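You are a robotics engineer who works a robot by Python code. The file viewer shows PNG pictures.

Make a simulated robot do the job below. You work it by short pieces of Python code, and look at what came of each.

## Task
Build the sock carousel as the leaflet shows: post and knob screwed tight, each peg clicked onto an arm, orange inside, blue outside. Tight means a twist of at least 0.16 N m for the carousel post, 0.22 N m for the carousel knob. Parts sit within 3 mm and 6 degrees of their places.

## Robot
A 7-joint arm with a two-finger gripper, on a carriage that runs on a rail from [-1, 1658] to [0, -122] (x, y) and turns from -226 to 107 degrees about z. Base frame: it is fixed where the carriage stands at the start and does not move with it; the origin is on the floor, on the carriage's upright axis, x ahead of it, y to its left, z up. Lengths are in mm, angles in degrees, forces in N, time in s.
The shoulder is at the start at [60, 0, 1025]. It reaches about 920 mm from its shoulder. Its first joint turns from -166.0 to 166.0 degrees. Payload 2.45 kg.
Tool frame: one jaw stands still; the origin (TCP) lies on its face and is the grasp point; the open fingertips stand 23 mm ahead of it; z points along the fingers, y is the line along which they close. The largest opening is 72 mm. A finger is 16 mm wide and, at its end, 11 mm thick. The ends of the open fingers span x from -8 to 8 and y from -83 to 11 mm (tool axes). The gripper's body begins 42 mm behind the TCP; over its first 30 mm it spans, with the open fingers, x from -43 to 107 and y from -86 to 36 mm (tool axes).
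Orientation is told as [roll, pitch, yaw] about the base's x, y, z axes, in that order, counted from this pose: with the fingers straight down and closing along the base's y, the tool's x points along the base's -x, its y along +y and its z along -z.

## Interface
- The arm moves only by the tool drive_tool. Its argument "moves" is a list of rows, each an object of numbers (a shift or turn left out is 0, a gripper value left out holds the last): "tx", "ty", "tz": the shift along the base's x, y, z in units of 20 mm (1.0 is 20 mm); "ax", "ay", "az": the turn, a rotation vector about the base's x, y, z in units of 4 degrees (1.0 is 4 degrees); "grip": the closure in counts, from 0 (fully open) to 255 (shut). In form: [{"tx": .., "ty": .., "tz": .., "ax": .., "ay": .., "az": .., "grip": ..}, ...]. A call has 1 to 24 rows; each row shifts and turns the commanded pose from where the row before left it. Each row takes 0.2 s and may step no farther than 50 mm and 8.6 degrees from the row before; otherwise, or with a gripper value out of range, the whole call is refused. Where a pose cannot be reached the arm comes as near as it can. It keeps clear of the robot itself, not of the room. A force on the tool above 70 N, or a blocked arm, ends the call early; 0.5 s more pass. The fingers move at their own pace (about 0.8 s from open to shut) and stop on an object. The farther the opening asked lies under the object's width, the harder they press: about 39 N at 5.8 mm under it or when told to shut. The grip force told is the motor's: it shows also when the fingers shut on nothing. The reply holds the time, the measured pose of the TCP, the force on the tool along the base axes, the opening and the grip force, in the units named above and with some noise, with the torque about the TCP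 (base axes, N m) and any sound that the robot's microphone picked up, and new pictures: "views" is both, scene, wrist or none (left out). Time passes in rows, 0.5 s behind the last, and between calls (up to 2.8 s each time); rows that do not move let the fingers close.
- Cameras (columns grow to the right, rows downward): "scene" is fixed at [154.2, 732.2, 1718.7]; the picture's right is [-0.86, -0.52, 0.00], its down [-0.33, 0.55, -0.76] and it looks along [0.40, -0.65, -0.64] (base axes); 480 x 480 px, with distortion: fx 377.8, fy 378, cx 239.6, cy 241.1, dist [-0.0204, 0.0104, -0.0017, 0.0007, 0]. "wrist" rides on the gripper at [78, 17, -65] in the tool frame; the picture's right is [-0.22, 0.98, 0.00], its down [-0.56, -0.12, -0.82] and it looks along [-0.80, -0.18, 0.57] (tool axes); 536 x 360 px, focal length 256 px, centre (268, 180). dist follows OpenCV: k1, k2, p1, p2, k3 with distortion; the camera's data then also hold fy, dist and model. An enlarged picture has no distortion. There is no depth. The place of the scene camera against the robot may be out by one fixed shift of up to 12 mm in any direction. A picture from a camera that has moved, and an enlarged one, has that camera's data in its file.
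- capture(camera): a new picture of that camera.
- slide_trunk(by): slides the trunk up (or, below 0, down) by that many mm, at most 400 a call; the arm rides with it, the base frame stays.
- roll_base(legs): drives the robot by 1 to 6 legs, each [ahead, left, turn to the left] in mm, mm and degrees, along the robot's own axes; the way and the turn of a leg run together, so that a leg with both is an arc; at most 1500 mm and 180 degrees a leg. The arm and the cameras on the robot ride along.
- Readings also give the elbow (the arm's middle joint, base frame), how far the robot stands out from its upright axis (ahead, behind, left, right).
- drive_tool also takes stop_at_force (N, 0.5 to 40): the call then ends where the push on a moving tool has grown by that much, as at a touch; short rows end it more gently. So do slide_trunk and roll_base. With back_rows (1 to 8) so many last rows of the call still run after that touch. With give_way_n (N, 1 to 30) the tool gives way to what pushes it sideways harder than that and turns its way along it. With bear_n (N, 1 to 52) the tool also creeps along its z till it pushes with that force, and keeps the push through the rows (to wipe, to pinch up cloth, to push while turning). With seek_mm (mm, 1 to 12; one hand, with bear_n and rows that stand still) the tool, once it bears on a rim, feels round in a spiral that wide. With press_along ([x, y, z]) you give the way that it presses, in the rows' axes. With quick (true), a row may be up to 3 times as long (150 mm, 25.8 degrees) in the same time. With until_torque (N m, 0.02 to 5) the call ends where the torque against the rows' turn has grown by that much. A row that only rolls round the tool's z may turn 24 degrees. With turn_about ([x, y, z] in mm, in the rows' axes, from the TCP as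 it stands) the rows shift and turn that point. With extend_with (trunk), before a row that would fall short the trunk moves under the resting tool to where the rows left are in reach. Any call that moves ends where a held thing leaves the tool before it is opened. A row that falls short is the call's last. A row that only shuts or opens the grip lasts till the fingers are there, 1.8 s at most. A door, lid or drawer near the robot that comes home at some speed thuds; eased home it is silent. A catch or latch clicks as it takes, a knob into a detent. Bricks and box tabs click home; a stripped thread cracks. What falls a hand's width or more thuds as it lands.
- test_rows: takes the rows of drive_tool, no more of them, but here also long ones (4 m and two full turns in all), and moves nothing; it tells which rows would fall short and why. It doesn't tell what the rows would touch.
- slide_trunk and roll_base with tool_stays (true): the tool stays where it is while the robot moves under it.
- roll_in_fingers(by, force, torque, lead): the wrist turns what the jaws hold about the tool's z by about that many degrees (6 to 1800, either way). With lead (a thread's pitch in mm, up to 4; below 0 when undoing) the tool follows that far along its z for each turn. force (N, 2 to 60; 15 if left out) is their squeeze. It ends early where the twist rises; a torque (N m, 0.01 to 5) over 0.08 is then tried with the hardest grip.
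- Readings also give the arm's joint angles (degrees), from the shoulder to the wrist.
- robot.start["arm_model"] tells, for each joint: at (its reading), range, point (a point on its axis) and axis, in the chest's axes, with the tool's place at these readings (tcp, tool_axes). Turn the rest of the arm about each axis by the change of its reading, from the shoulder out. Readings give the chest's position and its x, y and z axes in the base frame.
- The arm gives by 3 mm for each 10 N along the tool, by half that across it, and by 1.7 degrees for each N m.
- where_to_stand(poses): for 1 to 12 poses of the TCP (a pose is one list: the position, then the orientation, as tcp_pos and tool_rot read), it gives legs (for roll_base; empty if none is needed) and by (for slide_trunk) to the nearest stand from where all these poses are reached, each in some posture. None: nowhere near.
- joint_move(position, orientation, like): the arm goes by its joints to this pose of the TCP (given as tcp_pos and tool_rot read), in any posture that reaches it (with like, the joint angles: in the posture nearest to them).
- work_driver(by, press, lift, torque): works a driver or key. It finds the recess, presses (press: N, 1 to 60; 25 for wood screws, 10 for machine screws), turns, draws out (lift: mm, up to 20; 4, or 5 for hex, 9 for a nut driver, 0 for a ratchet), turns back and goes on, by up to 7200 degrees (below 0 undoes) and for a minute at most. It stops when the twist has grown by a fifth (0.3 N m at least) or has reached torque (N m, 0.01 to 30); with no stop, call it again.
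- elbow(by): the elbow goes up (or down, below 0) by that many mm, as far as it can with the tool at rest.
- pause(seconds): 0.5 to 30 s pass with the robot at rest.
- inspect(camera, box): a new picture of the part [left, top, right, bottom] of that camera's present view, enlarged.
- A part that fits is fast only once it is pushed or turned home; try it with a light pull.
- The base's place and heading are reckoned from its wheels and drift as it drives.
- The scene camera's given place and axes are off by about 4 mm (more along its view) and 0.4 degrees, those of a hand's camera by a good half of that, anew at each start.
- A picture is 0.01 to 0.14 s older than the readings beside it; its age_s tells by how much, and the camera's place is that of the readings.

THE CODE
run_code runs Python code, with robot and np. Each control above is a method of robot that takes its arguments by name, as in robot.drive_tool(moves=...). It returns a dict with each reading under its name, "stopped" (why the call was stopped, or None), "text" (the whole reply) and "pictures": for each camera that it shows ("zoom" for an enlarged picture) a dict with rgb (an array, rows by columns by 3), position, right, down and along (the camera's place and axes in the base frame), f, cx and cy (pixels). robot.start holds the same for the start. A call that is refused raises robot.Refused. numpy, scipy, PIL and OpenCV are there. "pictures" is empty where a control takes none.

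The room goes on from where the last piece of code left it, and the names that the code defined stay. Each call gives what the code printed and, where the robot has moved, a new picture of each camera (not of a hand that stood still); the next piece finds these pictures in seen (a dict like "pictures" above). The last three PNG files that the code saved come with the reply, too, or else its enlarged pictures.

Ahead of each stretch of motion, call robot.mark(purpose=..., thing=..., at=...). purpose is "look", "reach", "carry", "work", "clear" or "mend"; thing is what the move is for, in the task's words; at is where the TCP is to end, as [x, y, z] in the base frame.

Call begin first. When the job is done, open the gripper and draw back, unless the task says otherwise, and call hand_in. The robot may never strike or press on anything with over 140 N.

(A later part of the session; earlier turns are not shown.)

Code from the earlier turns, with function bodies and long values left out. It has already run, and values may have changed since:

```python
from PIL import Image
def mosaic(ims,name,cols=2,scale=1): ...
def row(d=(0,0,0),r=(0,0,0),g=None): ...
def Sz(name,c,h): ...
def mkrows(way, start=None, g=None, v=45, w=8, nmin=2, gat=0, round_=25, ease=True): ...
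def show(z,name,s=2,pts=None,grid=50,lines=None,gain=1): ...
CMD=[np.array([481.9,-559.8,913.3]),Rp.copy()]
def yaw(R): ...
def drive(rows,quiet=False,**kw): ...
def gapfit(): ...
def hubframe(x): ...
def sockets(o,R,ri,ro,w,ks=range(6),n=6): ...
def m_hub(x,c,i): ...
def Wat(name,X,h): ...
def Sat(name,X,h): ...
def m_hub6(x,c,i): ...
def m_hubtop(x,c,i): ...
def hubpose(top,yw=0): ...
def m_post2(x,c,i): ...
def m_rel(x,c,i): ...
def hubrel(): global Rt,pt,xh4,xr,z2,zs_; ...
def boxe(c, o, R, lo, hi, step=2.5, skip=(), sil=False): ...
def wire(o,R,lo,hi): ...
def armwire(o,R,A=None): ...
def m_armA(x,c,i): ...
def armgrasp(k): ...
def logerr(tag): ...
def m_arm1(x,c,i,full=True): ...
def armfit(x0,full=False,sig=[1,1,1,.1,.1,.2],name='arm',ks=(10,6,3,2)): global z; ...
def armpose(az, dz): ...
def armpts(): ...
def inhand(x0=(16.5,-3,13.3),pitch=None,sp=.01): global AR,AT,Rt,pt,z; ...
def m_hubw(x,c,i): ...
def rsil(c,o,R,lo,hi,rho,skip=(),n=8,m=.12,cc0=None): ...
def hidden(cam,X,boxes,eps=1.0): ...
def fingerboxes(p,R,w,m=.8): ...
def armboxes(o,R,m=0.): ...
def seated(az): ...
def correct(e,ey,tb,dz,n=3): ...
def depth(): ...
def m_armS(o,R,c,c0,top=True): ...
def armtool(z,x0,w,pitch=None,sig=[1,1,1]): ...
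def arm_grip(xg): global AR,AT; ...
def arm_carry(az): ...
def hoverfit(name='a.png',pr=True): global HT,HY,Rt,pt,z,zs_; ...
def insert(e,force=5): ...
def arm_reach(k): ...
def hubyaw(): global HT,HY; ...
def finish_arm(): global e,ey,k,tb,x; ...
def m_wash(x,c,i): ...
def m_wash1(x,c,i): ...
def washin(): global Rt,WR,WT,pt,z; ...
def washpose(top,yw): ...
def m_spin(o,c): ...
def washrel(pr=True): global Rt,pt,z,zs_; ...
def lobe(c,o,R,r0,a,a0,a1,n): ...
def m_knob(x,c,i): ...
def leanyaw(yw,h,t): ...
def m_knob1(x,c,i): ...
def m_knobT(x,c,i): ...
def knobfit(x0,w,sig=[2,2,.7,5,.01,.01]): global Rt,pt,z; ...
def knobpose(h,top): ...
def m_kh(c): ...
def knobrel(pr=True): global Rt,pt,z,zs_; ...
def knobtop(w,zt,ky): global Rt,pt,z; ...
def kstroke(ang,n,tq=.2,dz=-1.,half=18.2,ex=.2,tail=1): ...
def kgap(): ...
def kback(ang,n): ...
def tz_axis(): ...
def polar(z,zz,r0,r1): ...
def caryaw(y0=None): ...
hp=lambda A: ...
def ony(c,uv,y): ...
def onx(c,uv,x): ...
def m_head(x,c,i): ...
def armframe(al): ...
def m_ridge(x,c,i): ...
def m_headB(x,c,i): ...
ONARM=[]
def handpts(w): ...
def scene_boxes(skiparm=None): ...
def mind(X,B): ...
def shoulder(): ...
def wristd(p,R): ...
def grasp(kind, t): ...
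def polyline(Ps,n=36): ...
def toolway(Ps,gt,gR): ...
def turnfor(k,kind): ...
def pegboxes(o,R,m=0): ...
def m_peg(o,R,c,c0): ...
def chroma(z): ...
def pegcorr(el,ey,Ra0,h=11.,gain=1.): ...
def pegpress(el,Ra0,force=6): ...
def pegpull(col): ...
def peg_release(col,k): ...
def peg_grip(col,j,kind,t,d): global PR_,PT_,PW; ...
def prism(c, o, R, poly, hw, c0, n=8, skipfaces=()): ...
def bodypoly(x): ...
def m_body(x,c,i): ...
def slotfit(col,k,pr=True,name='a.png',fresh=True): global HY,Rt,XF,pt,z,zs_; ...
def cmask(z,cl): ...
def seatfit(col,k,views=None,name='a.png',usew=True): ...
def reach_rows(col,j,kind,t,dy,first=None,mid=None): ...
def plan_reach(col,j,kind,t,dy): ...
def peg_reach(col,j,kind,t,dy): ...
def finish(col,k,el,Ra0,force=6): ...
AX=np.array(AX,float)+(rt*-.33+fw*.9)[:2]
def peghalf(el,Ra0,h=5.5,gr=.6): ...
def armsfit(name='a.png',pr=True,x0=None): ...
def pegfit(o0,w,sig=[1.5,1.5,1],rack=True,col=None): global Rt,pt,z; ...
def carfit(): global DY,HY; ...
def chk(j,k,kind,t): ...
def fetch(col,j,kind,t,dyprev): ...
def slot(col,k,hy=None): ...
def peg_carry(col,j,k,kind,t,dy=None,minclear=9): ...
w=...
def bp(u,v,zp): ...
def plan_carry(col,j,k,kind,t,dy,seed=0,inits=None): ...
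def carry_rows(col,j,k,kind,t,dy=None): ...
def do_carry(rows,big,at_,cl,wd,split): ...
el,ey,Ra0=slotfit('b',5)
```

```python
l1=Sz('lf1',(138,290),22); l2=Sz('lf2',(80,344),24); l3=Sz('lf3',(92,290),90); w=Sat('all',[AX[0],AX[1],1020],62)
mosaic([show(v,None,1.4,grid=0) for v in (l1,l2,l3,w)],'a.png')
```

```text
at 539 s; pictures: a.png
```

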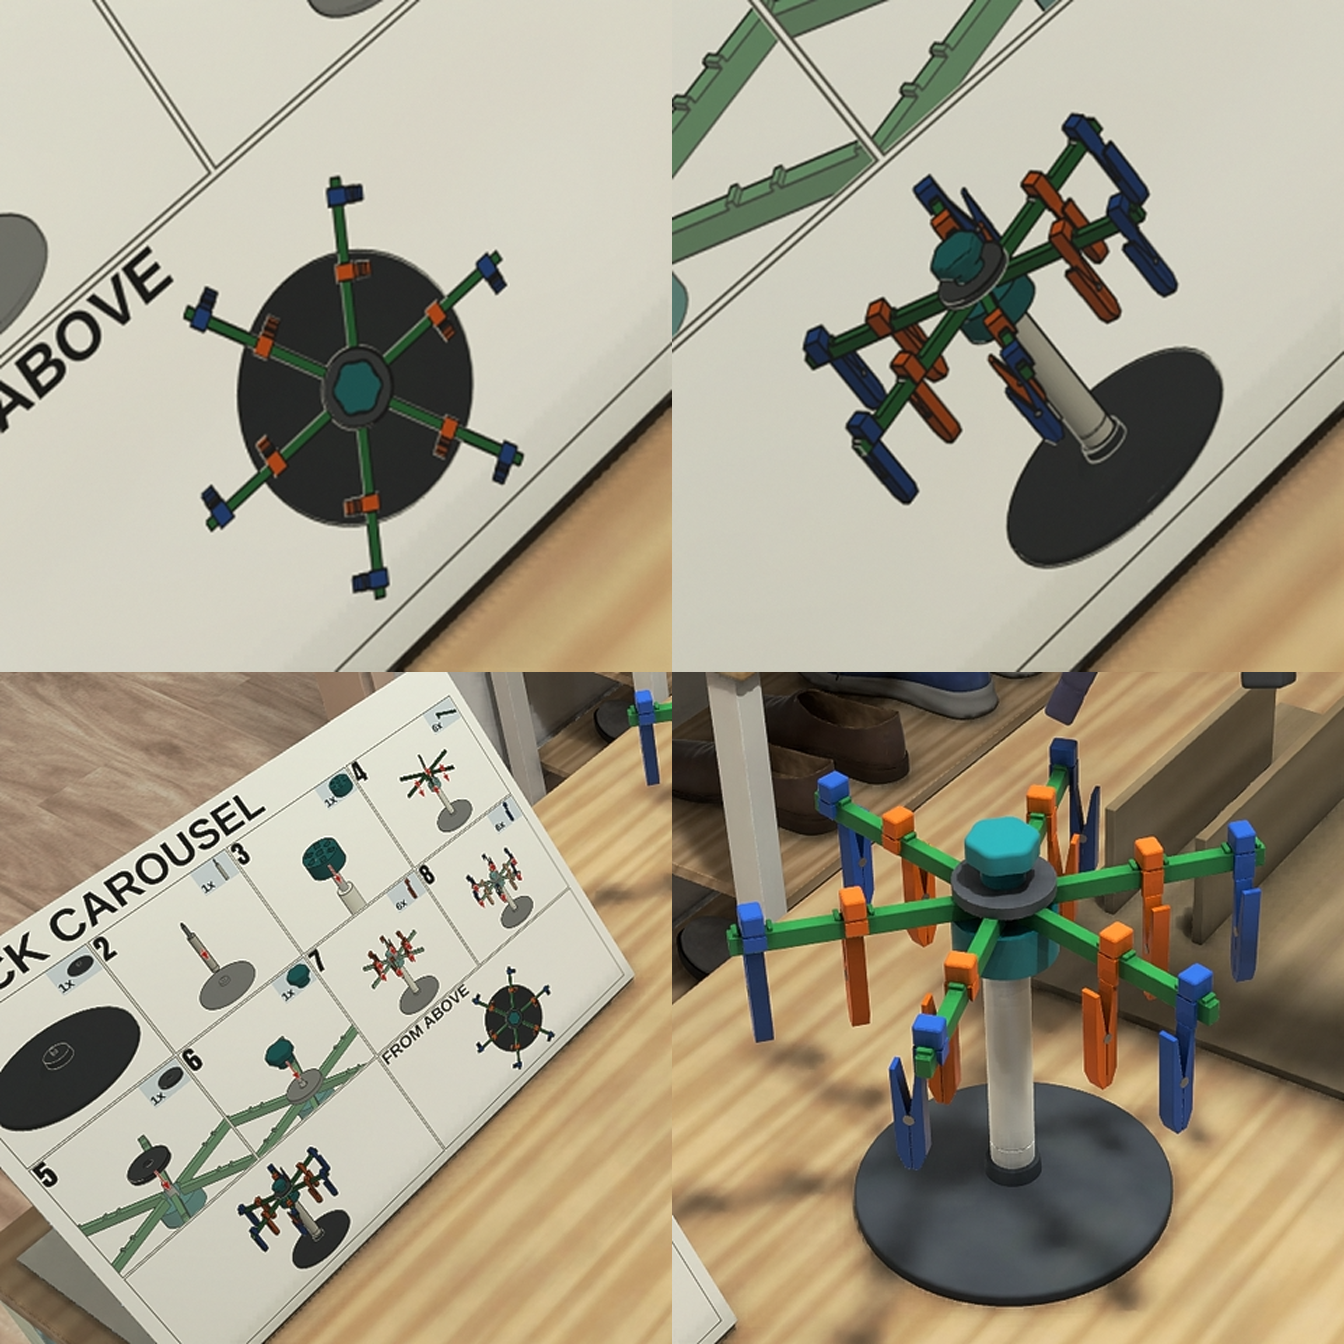

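```python
p0,R0_=CMD[0].copy(),CMD[1].copy(); pe=p0+[-130,-120,95]
rows,ps=mkrows([(p0+[-12,-20,40],R0_),(pe,R0_)],start=CMD,round_=20); rows[1]['grip']=0
print([round(mind(handpts(72)@R.T+p,scene_boxes())) for p,R in ps]); tx=robot.test_rows(moves=rows)['text']; assert 'every row' in tx,tx
robot.mark(purpose='clear',thing='sock carousel',at=pe.tolist()); r=drive(rows+[row()]); print(r.get('heard'))
carfit(); w=Sat('all',[AX[0],AX[1],1020],62); show(w,'a.png',1.8,grid=0);
```

```text
[45, 81, 112, 135, 156, 169]
t 540.7 p [562.9, -264.0, 1253.1] rot [0.2, -22.9, 18.3] F [0.8, -0.2, 0.3] T [0.0, 0.02, -0.01] w 71.6 0.0 q [-4, 16, 8, 93, -4, 62, -58] joints allow a turn about the tool's z of: [330.0, -150.0]
None
arm yaw [-11.37 -12.42 -12.13 -11.65 -11.28 -11.79] tangential at r=81 [ 0.4  -0.81 -0.48  0.08  0.51 -0.08]
at 541 s; pictures: scene, wrist, d.png, a.png
```

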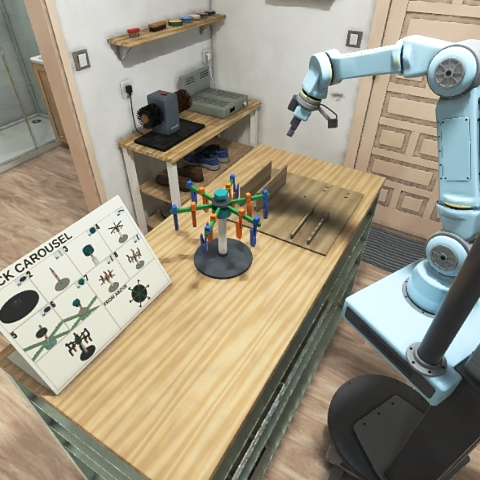

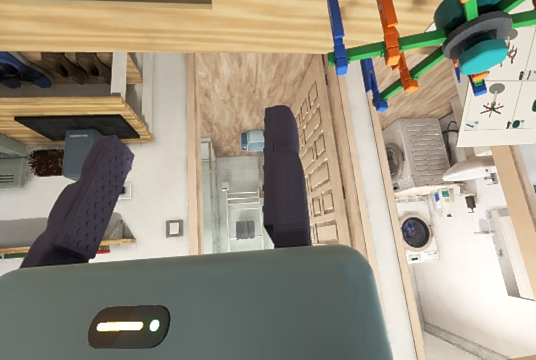

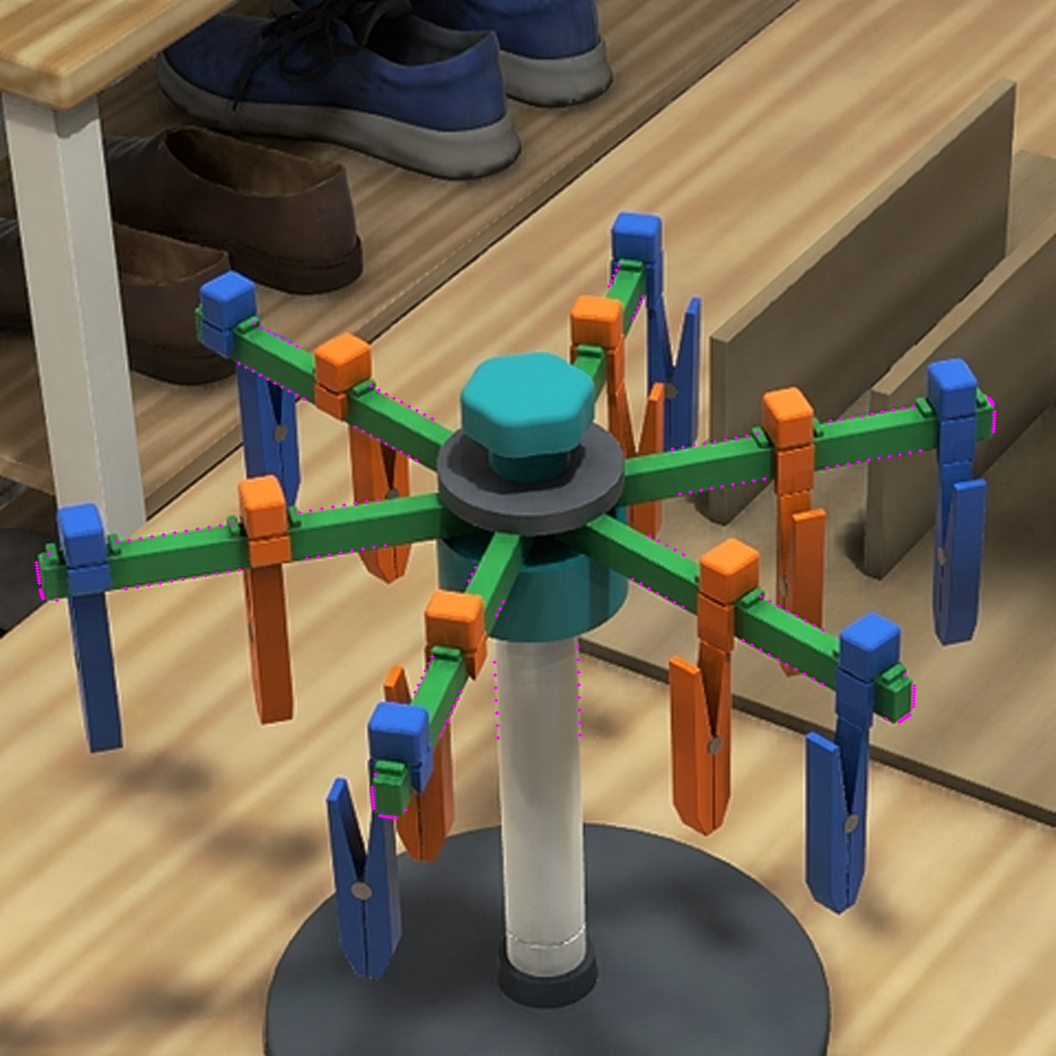

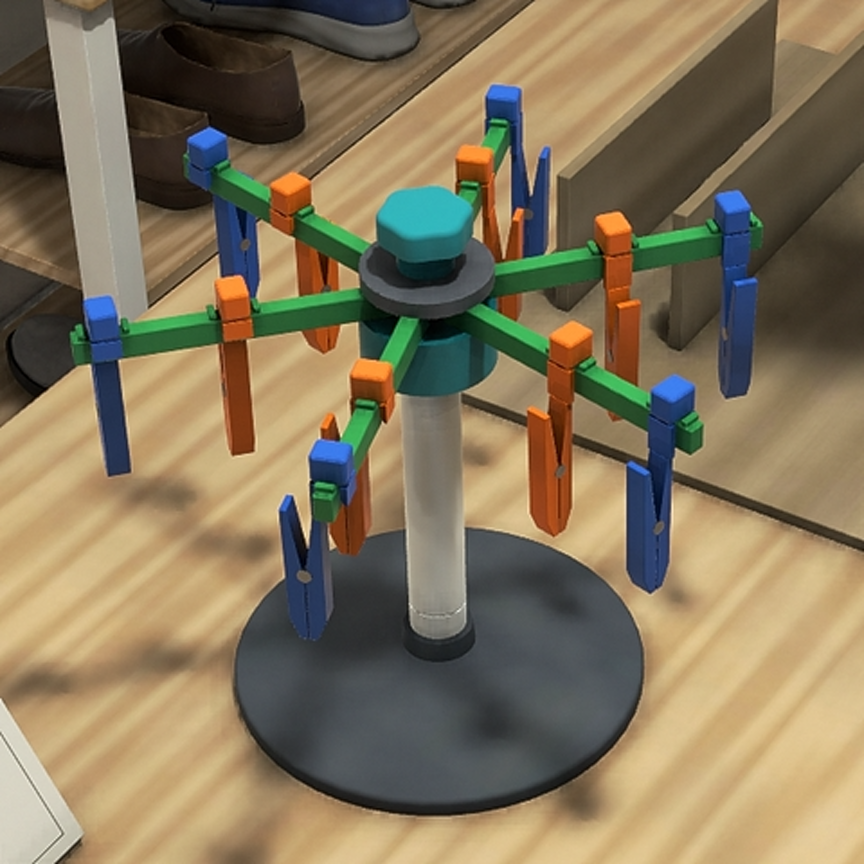

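Request:
hand_in()

```text
Handed in.
```

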